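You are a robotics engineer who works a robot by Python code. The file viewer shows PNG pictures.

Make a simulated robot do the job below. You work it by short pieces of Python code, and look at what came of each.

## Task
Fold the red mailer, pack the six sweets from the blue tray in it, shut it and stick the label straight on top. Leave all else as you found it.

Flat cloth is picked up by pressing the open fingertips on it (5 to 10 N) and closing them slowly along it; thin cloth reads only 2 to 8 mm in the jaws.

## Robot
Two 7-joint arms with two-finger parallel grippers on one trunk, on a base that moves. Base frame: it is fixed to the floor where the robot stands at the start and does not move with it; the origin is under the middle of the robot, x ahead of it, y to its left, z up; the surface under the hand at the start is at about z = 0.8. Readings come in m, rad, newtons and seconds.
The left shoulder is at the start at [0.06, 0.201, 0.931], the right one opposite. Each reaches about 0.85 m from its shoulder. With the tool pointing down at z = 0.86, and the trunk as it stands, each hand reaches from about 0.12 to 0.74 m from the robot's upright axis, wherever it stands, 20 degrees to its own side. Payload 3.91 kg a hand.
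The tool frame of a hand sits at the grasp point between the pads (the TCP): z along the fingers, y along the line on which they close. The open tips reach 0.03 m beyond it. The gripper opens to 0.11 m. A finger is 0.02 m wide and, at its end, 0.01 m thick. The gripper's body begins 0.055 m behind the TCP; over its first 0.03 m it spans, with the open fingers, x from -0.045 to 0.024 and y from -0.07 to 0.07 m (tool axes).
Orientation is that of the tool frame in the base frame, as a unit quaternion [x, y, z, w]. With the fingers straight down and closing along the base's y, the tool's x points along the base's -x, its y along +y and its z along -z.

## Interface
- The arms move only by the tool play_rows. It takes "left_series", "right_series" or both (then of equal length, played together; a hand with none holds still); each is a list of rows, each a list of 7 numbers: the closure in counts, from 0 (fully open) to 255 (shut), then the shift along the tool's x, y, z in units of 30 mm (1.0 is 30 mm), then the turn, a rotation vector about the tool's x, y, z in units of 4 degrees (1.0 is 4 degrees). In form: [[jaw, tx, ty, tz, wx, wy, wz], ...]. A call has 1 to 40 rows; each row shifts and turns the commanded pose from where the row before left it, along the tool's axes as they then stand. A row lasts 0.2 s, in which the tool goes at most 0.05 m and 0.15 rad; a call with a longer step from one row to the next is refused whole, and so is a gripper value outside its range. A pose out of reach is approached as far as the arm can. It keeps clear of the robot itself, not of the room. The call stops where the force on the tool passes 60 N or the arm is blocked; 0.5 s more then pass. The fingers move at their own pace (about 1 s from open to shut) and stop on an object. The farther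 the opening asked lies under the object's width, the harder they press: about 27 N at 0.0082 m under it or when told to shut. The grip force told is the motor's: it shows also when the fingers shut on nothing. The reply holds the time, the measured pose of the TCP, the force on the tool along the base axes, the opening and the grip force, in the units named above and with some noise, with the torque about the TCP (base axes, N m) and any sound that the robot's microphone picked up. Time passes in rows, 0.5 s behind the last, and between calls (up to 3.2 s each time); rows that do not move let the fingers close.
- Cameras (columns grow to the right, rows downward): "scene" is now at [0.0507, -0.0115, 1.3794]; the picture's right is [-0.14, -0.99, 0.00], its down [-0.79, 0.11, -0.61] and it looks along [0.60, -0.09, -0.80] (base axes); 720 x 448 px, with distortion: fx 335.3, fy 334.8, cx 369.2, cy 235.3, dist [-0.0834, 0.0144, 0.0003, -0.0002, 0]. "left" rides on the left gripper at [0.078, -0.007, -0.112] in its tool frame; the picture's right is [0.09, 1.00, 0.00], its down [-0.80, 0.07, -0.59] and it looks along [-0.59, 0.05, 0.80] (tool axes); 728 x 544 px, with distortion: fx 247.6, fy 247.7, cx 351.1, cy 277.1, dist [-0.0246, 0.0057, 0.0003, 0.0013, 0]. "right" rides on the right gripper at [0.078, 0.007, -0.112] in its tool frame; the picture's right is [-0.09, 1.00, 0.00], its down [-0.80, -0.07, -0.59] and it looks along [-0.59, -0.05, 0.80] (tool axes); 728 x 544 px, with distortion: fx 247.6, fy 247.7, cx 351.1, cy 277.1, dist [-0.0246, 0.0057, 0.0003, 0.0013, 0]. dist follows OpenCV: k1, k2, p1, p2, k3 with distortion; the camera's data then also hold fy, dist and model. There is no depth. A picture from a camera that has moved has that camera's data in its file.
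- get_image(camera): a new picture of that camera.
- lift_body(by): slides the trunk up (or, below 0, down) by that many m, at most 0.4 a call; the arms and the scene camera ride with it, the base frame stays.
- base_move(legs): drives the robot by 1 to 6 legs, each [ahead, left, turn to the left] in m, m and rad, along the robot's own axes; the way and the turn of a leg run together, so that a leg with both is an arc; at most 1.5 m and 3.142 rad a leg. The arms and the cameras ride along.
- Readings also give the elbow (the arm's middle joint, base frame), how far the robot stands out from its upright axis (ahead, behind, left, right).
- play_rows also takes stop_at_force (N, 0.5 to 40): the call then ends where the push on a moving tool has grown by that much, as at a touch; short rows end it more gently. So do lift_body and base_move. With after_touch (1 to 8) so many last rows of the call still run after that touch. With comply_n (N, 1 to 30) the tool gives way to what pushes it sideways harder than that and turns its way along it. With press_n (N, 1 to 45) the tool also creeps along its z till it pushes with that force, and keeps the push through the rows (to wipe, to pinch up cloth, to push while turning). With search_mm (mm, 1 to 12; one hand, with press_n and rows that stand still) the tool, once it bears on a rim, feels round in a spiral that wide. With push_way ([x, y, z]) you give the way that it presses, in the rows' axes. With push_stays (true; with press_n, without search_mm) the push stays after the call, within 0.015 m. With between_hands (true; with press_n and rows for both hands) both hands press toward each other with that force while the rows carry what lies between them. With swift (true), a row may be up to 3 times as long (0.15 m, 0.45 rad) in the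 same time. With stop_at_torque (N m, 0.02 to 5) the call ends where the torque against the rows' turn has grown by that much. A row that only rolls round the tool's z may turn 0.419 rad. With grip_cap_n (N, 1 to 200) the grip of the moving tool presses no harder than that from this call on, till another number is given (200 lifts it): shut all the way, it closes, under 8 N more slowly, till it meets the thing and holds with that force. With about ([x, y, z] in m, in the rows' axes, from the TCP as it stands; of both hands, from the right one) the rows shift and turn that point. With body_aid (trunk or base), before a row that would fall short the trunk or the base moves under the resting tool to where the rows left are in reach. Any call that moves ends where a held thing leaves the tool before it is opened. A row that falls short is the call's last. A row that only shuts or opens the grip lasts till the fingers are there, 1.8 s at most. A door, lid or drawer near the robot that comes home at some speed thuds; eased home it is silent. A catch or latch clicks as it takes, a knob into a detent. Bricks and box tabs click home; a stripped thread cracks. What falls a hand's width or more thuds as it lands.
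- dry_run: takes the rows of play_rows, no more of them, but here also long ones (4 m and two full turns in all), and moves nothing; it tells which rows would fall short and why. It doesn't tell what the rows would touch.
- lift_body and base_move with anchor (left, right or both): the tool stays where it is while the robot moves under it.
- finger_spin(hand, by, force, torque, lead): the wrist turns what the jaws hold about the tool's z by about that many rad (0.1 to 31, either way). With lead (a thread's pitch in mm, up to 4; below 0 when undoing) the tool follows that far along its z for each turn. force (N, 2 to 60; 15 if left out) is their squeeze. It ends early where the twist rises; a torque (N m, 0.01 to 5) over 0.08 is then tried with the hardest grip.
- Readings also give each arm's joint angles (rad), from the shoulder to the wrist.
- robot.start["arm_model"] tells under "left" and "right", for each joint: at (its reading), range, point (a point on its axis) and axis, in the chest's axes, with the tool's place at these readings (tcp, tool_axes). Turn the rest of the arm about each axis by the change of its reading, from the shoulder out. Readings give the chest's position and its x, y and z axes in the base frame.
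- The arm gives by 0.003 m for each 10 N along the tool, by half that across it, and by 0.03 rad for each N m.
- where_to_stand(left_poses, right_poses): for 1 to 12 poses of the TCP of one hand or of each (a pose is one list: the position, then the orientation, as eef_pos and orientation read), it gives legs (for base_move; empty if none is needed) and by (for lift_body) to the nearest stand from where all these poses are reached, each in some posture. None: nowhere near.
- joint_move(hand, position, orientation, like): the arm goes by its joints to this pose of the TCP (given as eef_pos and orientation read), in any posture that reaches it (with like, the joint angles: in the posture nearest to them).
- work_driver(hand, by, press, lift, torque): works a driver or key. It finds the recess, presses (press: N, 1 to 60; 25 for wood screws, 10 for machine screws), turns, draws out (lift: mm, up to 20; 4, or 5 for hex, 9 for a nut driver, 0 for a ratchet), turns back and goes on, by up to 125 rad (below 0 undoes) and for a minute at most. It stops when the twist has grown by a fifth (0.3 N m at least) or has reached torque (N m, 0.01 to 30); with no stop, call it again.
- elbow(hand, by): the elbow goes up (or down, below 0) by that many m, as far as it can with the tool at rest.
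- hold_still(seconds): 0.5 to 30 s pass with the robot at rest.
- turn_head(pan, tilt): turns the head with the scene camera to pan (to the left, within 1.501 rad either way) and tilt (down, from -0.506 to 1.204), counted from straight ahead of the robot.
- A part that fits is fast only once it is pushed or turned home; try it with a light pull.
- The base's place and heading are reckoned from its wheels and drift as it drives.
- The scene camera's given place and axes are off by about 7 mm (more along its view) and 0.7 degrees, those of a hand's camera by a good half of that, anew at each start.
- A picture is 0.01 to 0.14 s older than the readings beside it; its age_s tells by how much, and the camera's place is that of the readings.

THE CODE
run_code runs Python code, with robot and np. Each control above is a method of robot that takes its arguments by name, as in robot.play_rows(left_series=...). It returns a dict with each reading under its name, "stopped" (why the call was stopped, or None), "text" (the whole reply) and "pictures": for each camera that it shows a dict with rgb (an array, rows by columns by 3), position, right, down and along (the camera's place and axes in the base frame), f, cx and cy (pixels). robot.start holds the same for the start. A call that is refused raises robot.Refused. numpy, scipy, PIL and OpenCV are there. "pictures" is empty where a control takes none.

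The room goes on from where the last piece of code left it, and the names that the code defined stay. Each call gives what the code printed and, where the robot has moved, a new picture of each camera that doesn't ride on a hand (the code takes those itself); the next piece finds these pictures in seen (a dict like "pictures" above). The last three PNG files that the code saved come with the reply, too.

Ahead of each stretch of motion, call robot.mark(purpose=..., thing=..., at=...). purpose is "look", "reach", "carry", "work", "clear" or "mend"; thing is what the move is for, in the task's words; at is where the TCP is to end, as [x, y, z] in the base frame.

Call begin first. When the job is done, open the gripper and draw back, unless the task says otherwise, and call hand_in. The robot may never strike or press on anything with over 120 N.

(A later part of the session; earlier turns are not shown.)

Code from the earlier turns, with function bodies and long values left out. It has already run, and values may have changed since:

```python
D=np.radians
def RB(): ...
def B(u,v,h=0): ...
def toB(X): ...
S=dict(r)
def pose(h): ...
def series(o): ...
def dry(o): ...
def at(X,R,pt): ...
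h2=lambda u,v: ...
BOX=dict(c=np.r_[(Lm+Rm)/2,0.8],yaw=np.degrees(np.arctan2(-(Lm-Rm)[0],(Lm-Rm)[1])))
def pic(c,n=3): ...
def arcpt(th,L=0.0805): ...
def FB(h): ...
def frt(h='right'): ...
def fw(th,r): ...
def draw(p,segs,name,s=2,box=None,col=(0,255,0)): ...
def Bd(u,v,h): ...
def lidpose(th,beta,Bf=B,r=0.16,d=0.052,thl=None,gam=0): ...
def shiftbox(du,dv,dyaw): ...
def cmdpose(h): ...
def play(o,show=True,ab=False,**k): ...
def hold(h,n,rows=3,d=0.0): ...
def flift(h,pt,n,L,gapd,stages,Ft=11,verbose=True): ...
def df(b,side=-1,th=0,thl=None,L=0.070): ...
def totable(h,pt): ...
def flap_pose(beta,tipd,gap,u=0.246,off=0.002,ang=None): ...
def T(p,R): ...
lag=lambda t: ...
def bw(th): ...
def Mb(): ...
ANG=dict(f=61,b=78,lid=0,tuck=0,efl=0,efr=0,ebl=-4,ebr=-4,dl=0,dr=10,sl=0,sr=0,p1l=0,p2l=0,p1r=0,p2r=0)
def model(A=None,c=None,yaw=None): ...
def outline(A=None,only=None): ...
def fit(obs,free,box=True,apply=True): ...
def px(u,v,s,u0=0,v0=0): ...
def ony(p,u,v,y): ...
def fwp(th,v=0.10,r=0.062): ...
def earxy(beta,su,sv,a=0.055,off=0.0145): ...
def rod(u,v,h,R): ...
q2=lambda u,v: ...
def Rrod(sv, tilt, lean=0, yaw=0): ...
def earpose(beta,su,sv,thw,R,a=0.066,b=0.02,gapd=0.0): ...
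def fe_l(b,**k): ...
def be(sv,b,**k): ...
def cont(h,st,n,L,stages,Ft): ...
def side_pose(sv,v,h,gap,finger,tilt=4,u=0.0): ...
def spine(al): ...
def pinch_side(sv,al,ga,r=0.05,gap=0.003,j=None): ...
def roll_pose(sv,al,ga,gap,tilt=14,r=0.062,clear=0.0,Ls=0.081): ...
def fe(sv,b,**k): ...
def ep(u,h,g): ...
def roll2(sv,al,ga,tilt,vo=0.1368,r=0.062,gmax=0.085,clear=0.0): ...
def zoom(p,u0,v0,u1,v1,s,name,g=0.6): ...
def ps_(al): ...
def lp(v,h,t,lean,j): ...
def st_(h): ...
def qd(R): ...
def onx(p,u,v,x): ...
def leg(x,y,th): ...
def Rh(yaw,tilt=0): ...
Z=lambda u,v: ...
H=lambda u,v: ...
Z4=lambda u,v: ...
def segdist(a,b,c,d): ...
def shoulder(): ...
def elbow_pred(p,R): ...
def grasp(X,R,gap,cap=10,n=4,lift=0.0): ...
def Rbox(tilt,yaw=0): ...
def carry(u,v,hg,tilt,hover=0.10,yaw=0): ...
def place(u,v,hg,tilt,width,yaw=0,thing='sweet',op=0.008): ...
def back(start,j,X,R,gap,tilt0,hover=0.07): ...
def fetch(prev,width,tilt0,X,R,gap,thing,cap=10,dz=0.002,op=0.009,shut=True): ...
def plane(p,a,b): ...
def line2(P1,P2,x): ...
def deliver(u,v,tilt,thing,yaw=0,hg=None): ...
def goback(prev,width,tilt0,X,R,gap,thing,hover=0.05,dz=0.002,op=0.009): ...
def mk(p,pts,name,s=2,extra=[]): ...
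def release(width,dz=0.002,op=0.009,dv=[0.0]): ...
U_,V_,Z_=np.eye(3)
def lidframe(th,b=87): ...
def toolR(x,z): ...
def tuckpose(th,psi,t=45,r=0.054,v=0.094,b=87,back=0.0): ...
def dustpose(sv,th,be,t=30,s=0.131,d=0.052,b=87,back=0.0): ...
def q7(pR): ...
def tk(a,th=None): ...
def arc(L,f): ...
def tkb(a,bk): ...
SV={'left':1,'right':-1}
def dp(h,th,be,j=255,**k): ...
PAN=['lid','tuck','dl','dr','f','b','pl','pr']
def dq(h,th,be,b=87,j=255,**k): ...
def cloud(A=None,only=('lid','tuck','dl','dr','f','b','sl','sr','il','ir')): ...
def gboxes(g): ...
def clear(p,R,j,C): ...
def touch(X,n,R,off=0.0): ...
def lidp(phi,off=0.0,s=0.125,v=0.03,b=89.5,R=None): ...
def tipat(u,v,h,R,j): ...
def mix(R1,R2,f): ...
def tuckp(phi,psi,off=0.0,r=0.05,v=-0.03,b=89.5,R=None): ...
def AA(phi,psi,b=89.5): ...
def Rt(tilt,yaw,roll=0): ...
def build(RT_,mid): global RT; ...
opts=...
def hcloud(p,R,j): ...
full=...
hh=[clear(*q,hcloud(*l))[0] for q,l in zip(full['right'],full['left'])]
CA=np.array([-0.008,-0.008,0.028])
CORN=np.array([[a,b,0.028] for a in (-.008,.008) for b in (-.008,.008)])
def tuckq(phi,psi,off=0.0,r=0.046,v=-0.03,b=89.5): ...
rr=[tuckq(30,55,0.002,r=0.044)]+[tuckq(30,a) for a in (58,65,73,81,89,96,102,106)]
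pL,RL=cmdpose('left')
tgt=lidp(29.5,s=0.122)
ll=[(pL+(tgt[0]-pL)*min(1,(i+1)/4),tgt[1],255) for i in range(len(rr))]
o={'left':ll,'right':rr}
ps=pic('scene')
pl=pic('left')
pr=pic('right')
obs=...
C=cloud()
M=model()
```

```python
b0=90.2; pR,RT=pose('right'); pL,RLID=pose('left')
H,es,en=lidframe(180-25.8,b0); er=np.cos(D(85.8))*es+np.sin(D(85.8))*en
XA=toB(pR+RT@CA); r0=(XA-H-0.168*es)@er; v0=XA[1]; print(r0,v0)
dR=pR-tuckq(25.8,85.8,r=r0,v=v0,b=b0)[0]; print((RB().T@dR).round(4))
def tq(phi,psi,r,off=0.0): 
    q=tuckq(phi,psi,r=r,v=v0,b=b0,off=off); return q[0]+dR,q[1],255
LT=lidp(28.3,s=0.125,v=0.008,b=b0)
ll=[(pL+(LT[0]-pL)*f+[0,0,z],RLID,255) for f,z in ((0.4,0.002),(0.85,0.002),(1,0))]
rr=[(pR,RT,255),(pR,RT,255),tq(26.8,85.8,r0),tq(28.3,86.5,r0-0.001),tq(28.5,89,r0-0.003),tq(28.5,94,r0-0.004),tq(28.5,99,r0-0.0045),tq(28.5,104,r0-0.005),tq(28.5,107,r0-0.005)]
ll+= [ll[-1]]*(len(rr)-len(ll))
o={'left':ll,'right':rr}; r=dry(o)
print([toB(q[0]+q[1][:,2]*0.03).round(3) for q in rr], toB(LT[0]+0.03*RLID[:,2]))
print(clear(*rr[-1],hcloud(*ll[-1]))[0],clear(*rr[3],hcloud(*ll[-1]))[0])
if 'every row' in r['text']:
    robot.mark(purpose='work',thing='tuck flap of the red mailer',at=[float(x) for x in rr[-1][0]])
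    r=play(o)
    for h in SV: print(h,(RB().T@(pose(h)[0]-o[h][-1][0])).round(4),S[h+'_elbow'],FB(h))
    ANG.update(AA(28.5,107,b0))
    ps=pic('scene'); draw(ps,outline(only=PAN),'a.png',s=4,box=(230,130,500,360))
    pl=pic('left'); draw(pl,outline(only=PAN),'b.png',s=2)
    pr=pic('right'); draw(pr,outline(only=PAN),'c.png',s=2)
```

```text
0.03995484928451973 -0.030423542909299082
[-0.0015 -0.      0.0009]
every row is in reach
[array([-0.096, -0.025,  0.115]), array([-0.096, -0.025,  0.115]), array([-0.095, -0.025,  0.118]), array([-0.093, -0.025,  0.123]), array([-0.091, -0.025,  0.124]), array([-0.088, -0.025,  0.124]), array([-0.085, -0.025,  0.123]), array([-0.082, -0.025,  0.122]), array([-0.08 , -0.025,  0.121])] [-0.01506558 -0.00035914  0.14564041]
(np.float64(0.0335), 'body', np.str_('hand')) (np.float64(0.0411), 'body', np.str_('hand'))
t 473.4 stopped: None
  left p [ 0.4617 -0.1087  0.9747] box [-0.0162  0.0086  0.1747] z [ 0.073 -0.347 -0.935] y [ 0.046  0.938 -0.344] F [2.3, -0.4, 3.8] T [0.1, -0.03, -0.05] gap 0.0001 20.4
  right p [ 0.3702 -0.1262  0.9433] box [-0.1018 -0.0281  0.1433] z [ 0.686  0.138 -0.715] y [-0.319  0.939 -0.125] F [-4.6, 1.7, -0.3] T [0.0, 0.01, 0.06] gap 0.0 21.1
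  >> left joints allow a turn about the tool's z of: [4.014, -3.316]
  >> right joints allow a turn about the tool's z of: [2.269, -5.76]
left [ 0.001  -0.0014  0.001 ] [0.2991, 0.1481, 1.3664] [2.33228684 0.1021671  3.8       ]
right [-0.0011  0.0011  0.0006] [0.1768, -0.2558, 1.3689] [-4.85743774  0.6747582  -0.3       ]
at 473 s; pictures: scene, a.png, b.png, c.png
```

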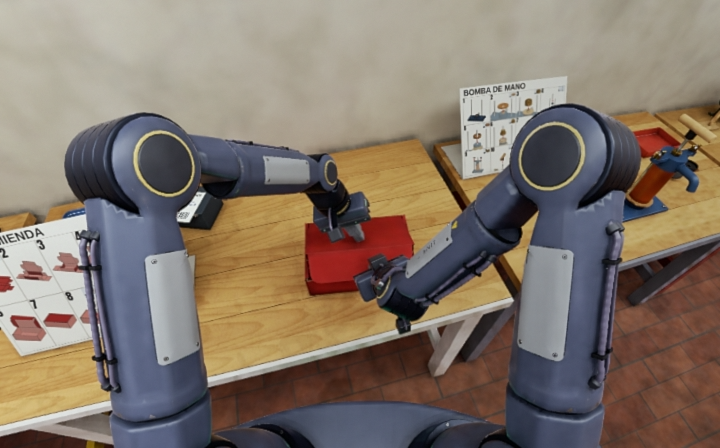

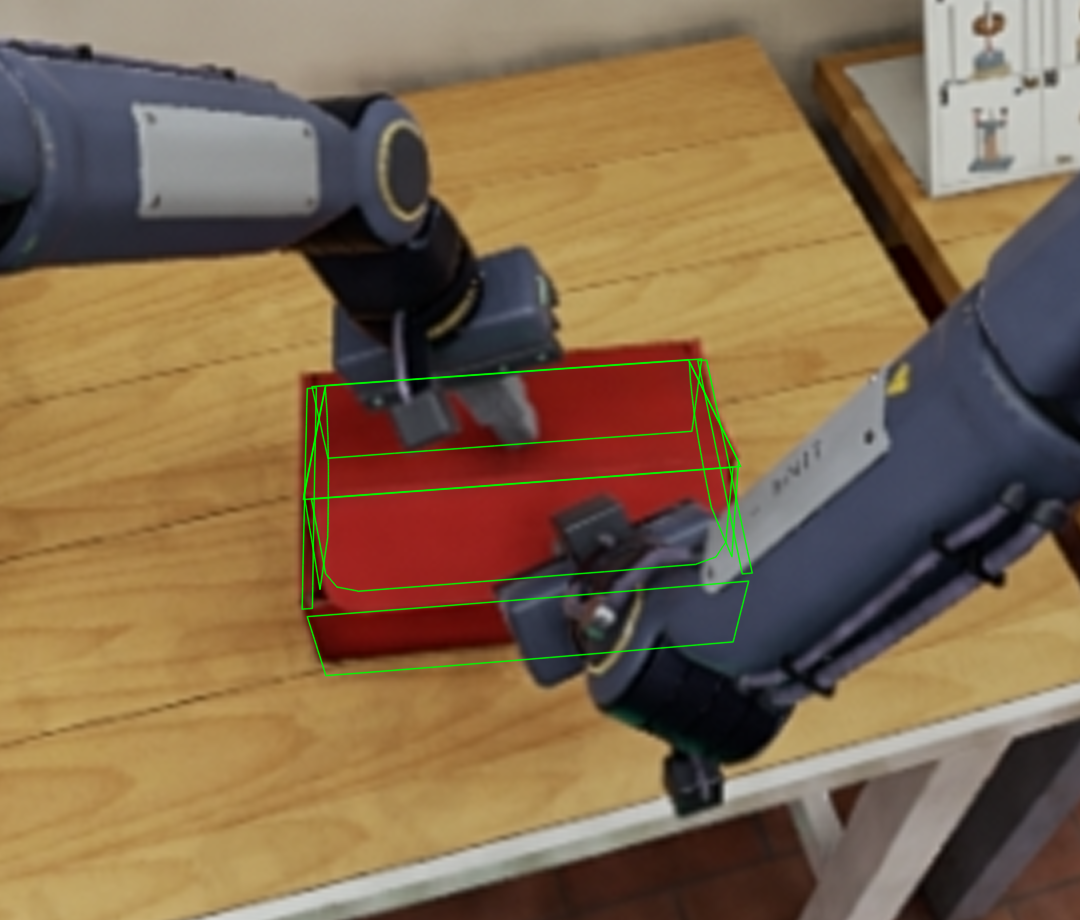

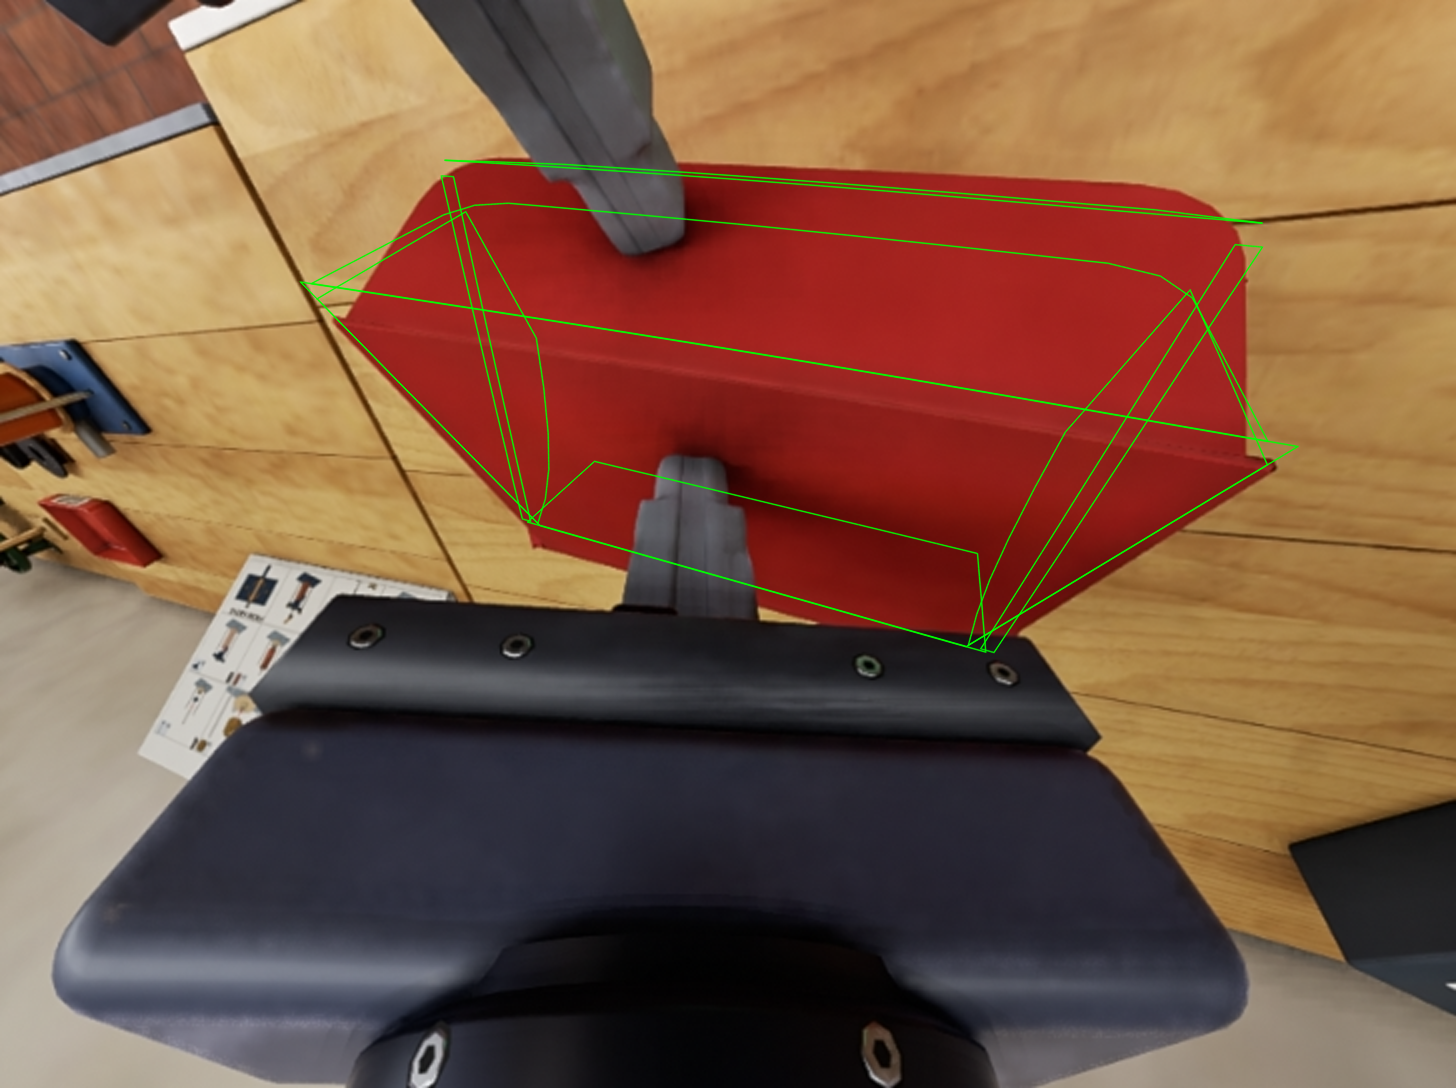

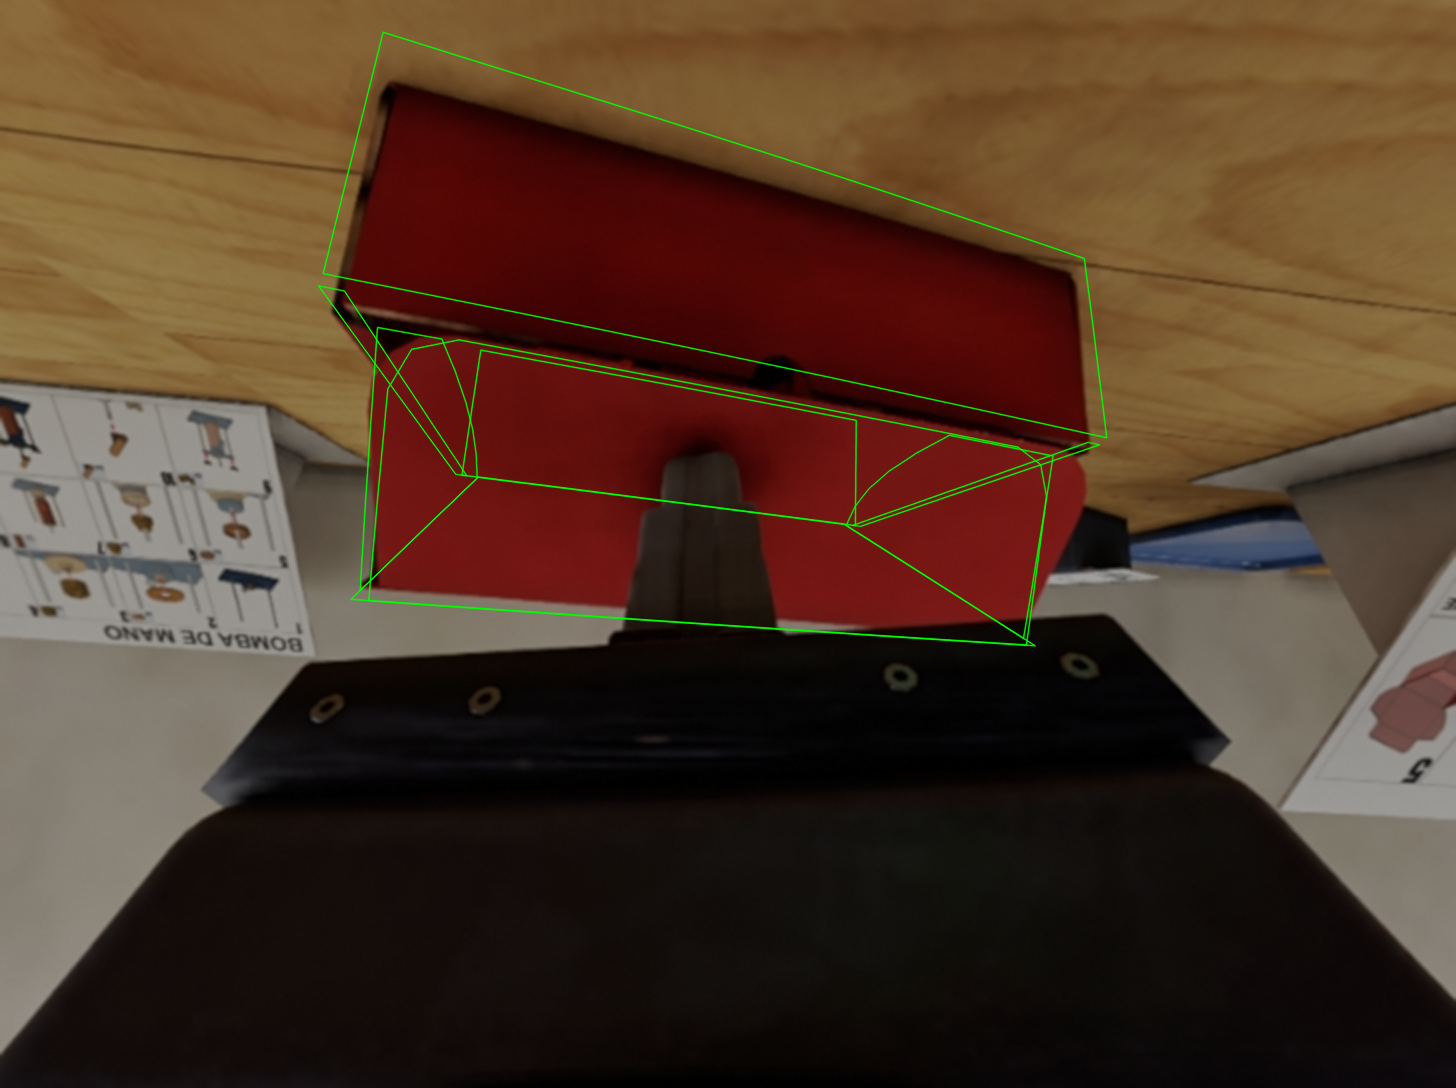

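```python
obs=[(pr,'f',0,*Z(394,89)),(pr,'f',3,*Z(1067,277)),(pr,'f',1,*Z(345,307)),(pr,'lid',1,*Z(371,584)),(pr,'f',2,*Z(1083,447)),
     (pl,'lid',1,*Z(338,322)),(pl,'lid',2,*Z(1262,464)),(pl,'tuck',3,*Z(497,160)),(pl,'tuck',4,*Z(1128,185)),(pl,'b',1,*Z(539,545)),
     (pr,'tuck',3,*Z(430,338)),
     (ps,'b',1,230+695/4-.375,130+342/4-.375),(ps,'b',2,230+311/4-.375,130+373/4-.375),(ps,'f',3,230+328/4-.375,130+659/4-.375)]
fit(obs,['lid','tuck','b','f'])
print(BOX,'phi',180-ANG['b']-ANG['lid'])
draw(pl,outline(only=PAN),'b.png',s=2); draw(pr,outline(only=PAN),'c.png',s=2)
C=cloud()
for h in SV: print(h,toB(pose(h)[0]+0.03*pose(h)[1][:,2]).round(4),clear(*pose(h),255,C)[:2])
M=model(); print(toB(M['tuck'][3]),toB(M['tuck'][0]),toB(M['f'][1]))
```

```text
{'lid': np.float64(63.0), 'tuck': np.float64(86.3), 'b': np.float64(90.4), 'f': np.float64(87.6)} [ 1.2100e-02 -1.5000e-03  1.7963e+00] res [ 0.9  0.2 -2.  -3.2 -1.1  1.7 -1.3  1.   0.3 -1.5 -3.2  1.  -3.4 -1.6
 -3.4  3.6  6.4  1.4 -0.8 -0.6  4.8 -4.  -0.8 -0.2 -1.2  1.2  0.   1.2]
{'c': array([ 0.48774512, -0.12206308,  0.8       ]), 'yaw': np.float64(-10.577735597043244)} phi 26.6589316595149
left [-0.0262 -0.0021  0.1466] [(np.float64(-0.0007), 'tip+1', np.str_('lid')), (np.float64(0.0013), 'tip-1', np.str_('lid'))]
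right [-0.0941 -0.0221  0.1219] [(np.float64(0.0022), 'tip-1', np.str_('tuck')), (np.float64(0.004), 'tip+1', np.str_('tuck'))]
[-0.10358644 -0.1         0.09094138] [-0.06465833 -0.117       0.15737633] [-0.08937229 -0.1305      0.08192933]
at 473 s; pictures: b.png, c.png
```

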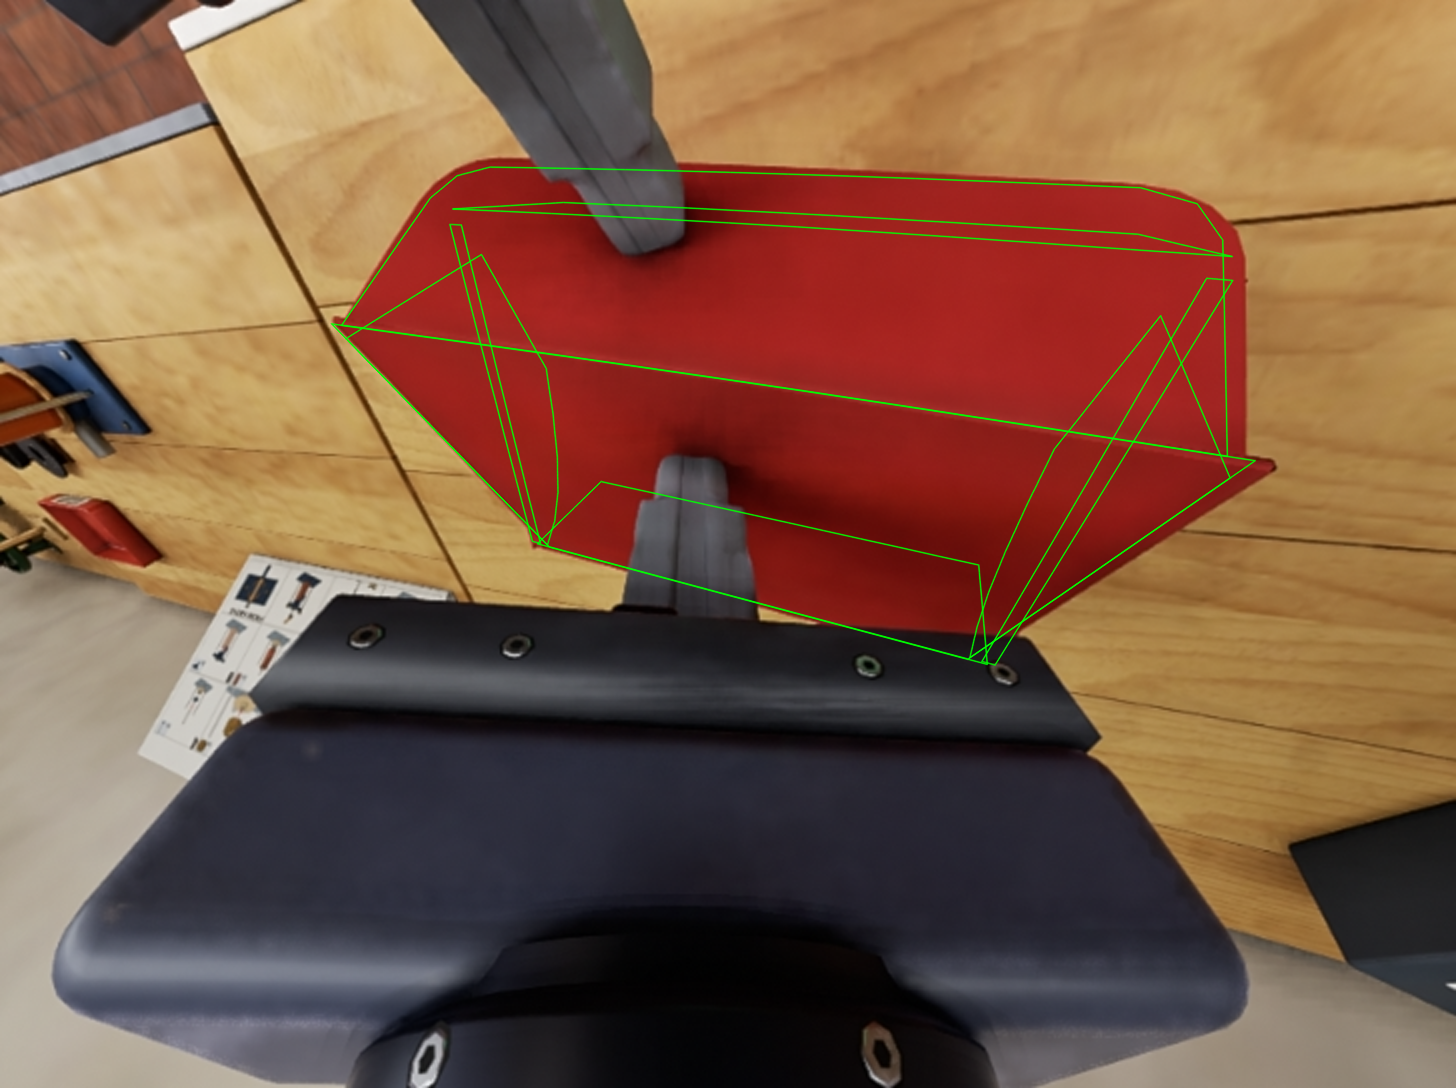

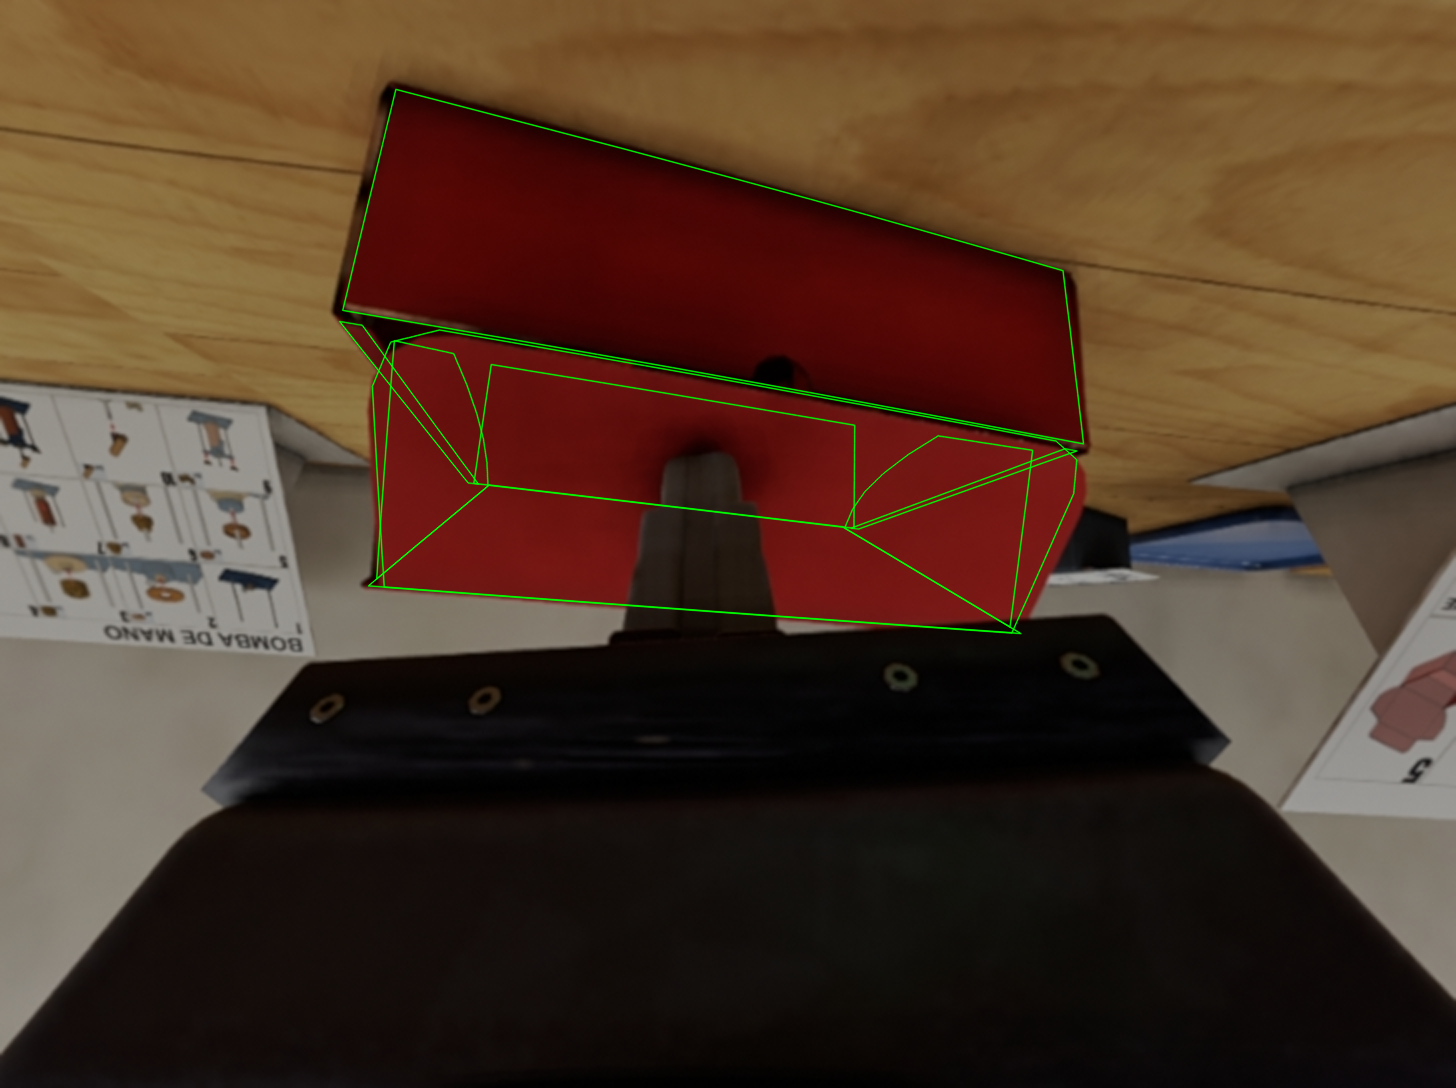

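```python
pR,RT=pose('right'); pL,RLID=pose('left')
du=[0.0015,0.004,0.007,0.0105,0.013]; dzR=[0.002,0.004,0.004,0.004,0.004]; dzL=[0.001,0.0026,0.0026,0.0026,0.0026]
o={'left':[(pL+[0,0,z],RLID,255) for z in dzL],'right':[(pR+RB()@[a,0,z],RT,255) for a,z in zip(du,dzR)]}
o={h:o[h]+o[h][-1:]*0 for h in o}
r=dry(o)
if 'every row' in r['text']:
    robot.mark(purpose='work',thing='tuck flap of the red mailer',at=[float(x) for x in o['right'][-1][0]])
    r=play(o)
    for h in SV: print(h,(RB().T@(pose(h)[0]-o[h][-1][0])).round(4),S[h+'_elbow'],FB(h))
    ANG.update(AA(27.9,104,90.3))
    ps=pic('scene'); draw(ps,outline(only=PAN),'a.png',s=4,box=(230,130,500,360))
    pl=pic('left'); draw(pl,outline(only=PAN),'b.png',s=2)
    pr=pic('right'); draw(pr,outline(only=PAN),'c.png',s=2)
```

```text
every row is in reach
t 474.7 stopped: None
  left p [ 0.464  -0.1079  0.979 ] box [-0.0259  0.0096  0.179 ] z [ 0.068 -0.349 -0.935] y [ 0.076  0.936 -0.344] F [5.7, -1.9, 4.0] T [-0.08, -0.17, 0.01] gap 0.0001 21.1
  right p [ 0.3817 -0.1288  0.9452] box [-0.103  -0.0261  0.1452] z [ 0.686  0.112 -0.719] y [-0.286  0.95  -0.125] F [-7.5, 0.0, -2.8] T [0.03, 0.18, -0.04] gap 0.0 20.9
  >> left joints allow a turn about the tool's z of: [4.014, -3.316]
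  >> right joints allow a turn about the tool's z of: [2.269, -5.76]
left [0.0021 0.0012 0.0017] [0.2961, 0.1495, 1.3661] [ 5.95192033 -0.82136737  4.        ]
right [-0.0012 -0.0004 -0.0021] [0.1734, -0.2563, 1.369] [-7.37255067 -1.37677036 -2.8       ]
at 475 s; pictures: scene, a.png, b.png, c.png
```

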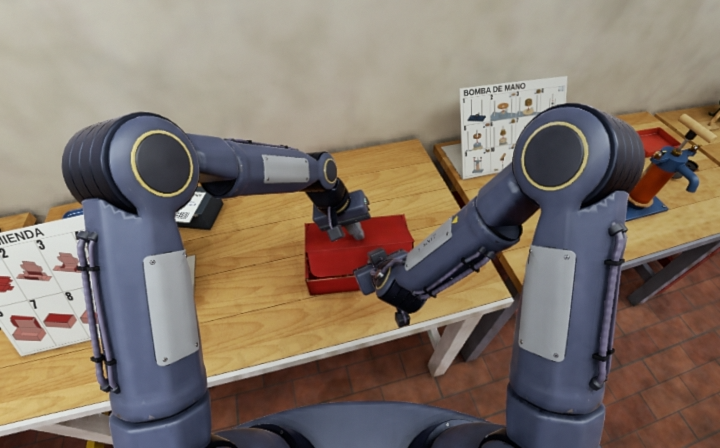

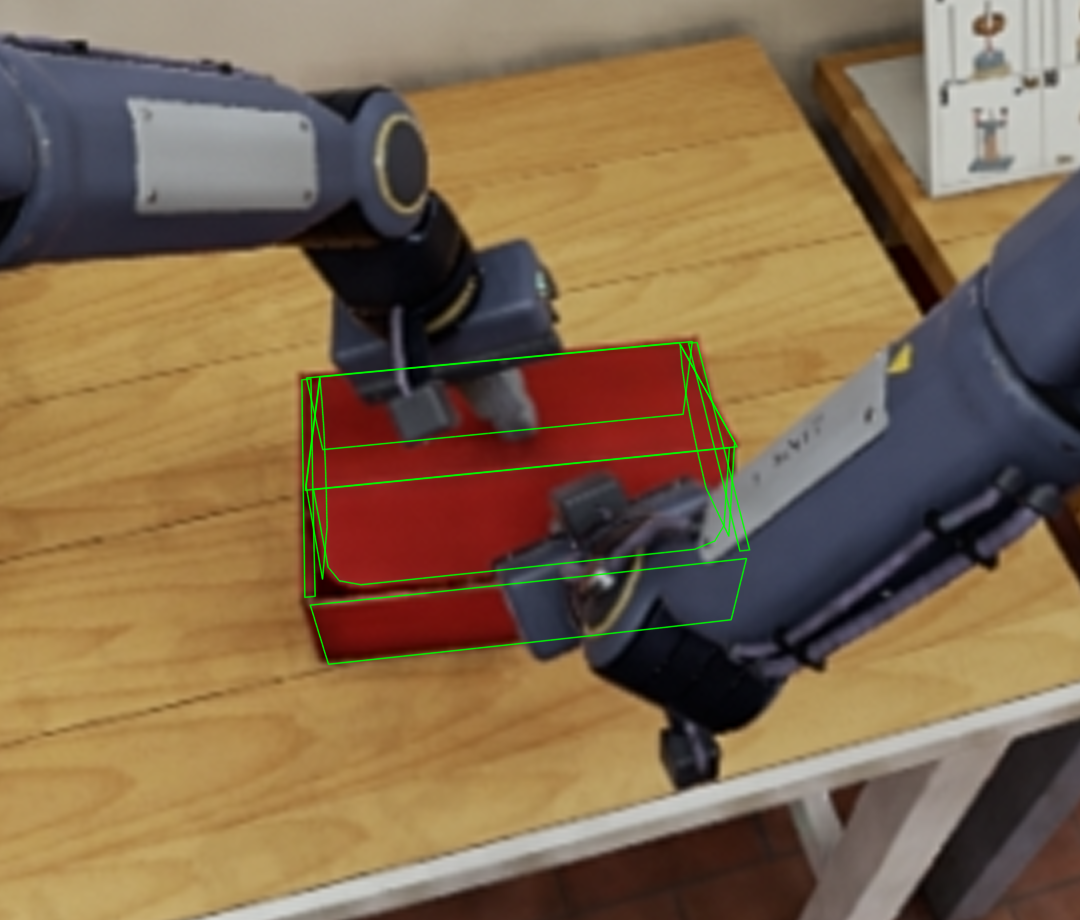

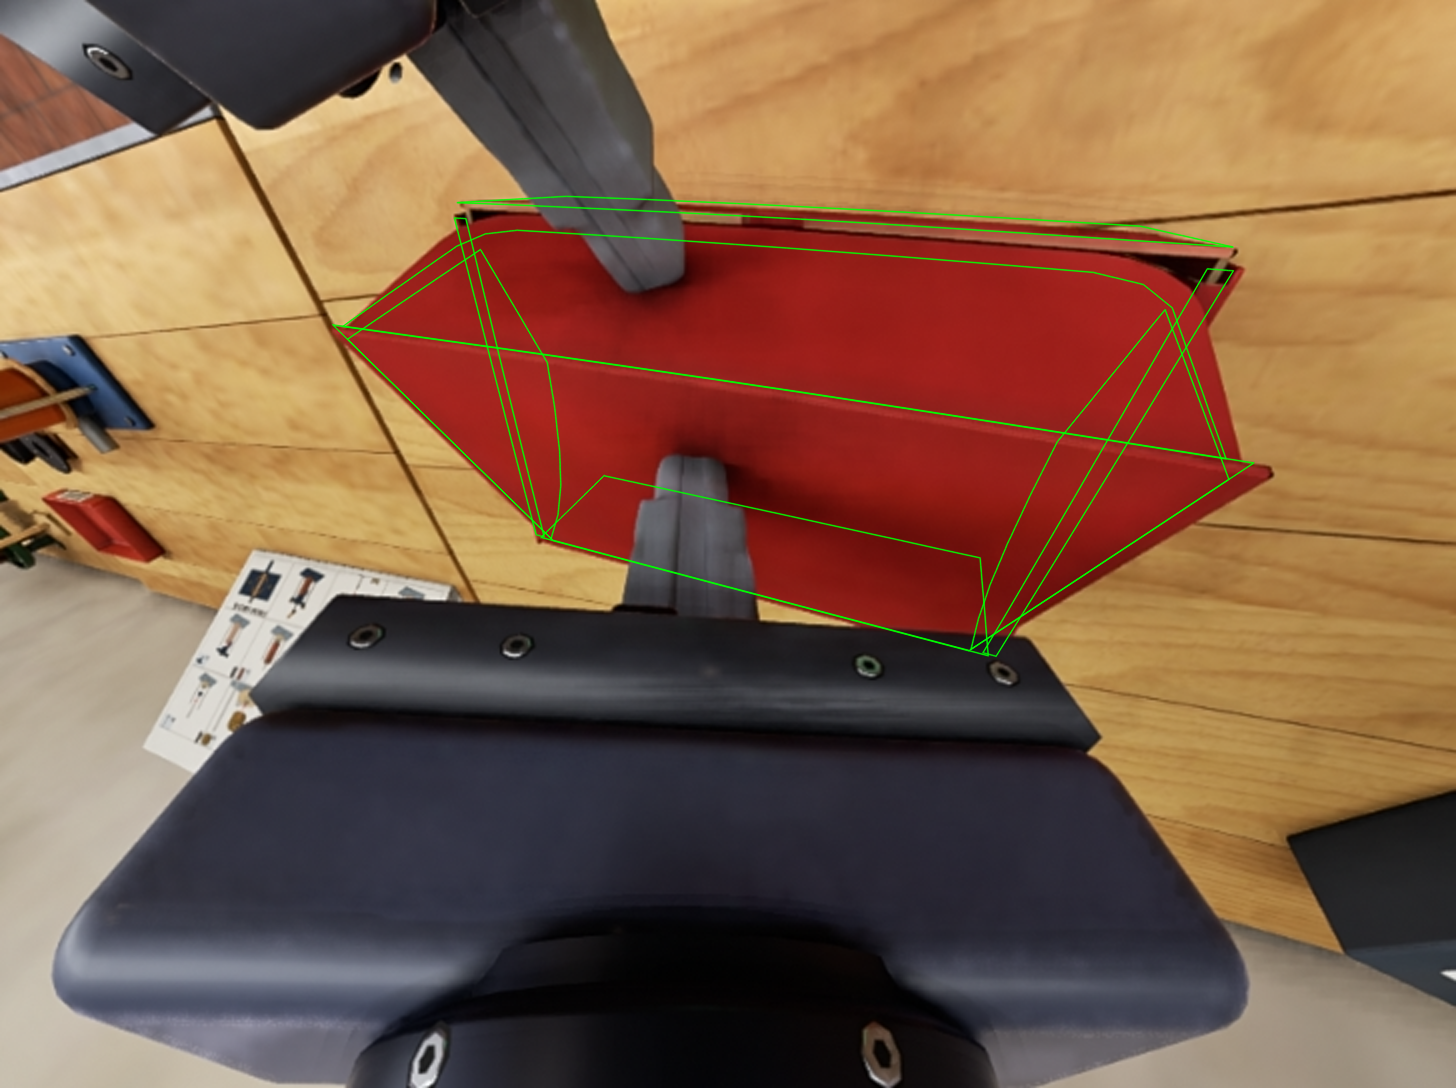

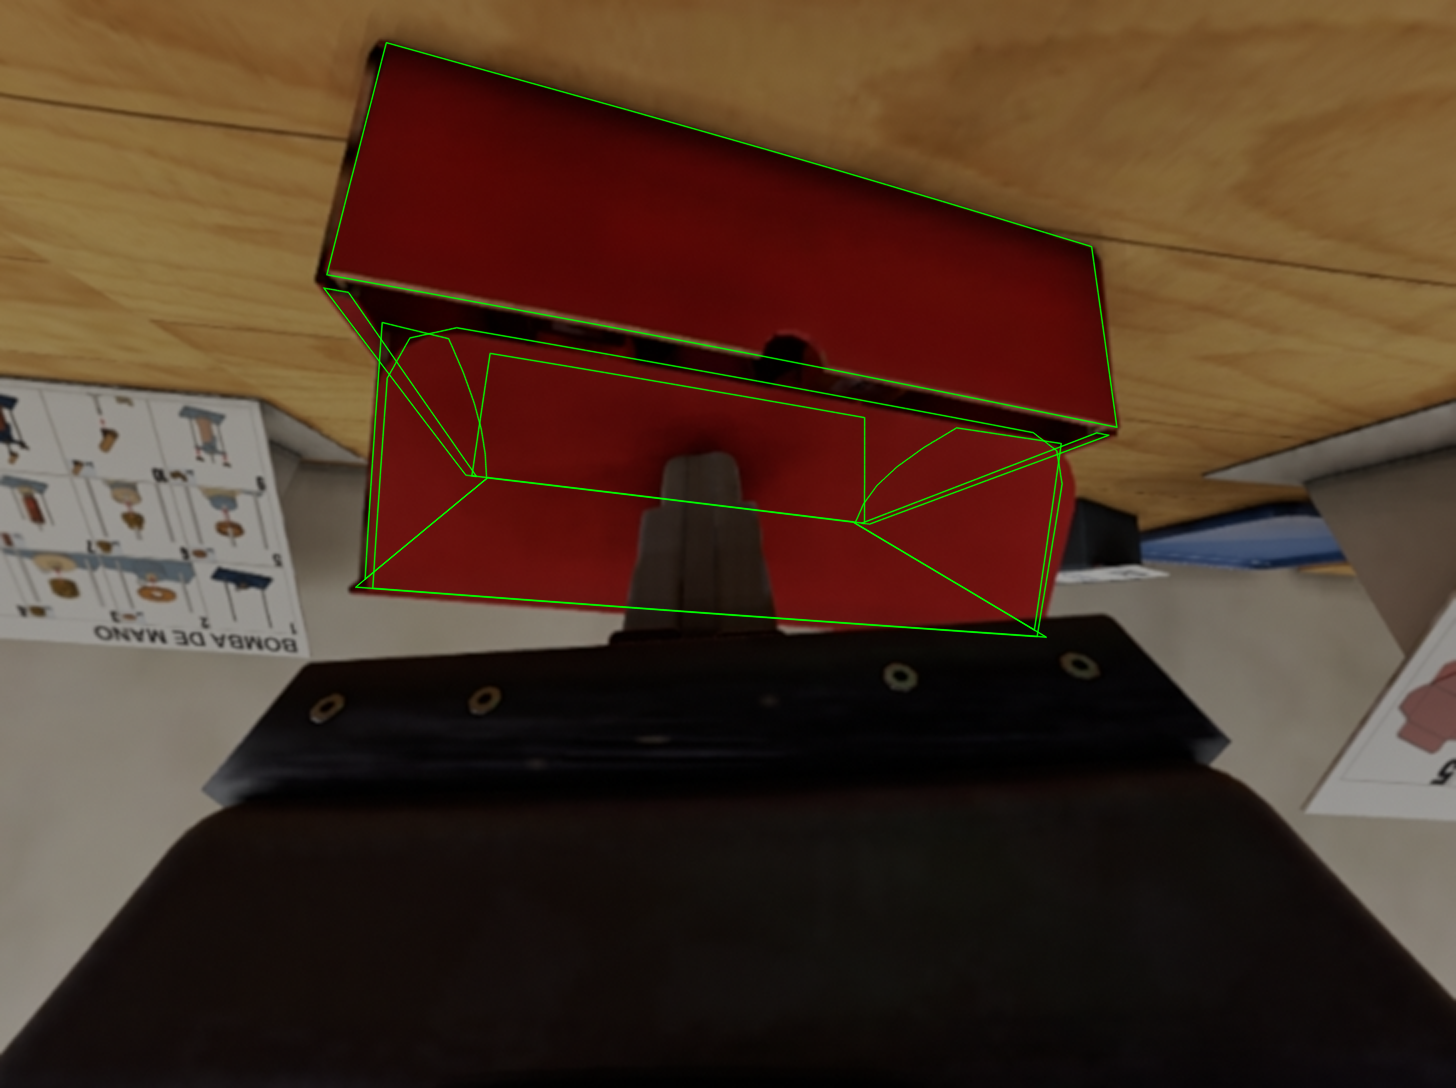

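```python
pR,RT=pose('right'); pL,RLID=pose('left'); CL=np.array([0.008,0.008,0.028])
HG=lidframe(150,90.3)[0]
def swing(p,R,c,dphi,ex=(0,0,0)):
    X=toB(p+R@c)-HG; a=D(dphi)   # lowering by dphi
    Y=np.array([X[0]*np.cos(a)-X[2]*np.sin(a),X[1],X[0]*np.sin(a)+X[2]*np.cos(a)])
    return at(B(*(HG+Y+np.array(ex))),R,c),R,255
ds=[0.5,1.7,3.3,5,6.5,7.3]
o={'left':[swing(pL,RLID,CL,d,(0,0,-0.0006)) for d in ds],'right':[swing(pR,RT,CA,d,(0.0015,0,0)) for d in ds]}
for h in o: print([toB(q[0]+q[1][:,2]*0.03).round(3) for q in o[h]])
r=dry(o)
if 'every row' in r['text']:
    robot.mark(purpose='work',thing='tuck flap of the red mailer',at=[float(x) for x in o['right'][-1][0]])
    r=play(o)
    for h in SV: print(h,(RB().T@(pose(h)[0]-o[h][-1][0])).round(4),S[h+'_elbow'],FB(h))
    ANG.update(AA(20.6,102,90.3))
    ps=pic('scene'); draw(ps,outline(only=PAN),'a.png',s=4,box=(230,130,500,360))
    pl=pic('left'); draw(pl,outline(only=PAN),'b.png',s=2)
    pr=pic('right'); draw(pr,outline(only=PAN),'c.png',s=2)
```

```text
[array([-0.024, -0.001,  0.149]), array([-0.026, -0.001,  0.147]), array([-0.028, -0.001,  0.144]), array([-0.029, -0.001,  0.14 ]), array([-0.031, -0.001,  0.137]), array([-0.032, -0.001,  0.135])]
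[array([-0.081, -0.023,  0.122]), array([-0.082, -0.023,  0.119]), array([-0.084, -0.023,  0.114]), array([-0.085, -0.023,  0.109]), array([-0.085, -0.023,  0.105]), array([-0.086, -0.023,  0.103])]
every row is in reach
t 476.1 stopped: None
  left p [ 0.4556 -0.1065  0.9642] box [-0.0345  0.0094  0.1642] z [ 0.07  -0.347 -0.935] y [ 0.076  0.937 -0.341] F [6.3, -0.9, 4.8] T [-0.02, -0.17, 0.0] gap 0.0001 21.2
  right p [ 0.3778 -0.1286  0.9236] box [-0.1069 -0.0266  0.1236] z [ 0.69   0.111 -0.716] y [-0.285  0.95  -0.127] F [-6.0, 0.2, -2.9] T [-0.01, 0.18, -0.04] gap 0.0 21.1
  >> left joints allow a turn about the tool's z of: [4.014, -3.491]
  >> right joints allow a turn about the tool's z of: [2.269, -5.76]
left [-0.0009 -0.0002  0.0012] [0.2974, 0.1462, 1.3591] [6.35815501 0.27178102 4.8       ]
right [-0.0004 -0.0005 -0.0006] [0.1906, -0.2591, 1.3505] [-5.93475441 -0.90481493 -2.9       ]
at 476 s; pictures: scene, a.png, b.png, c.png
```

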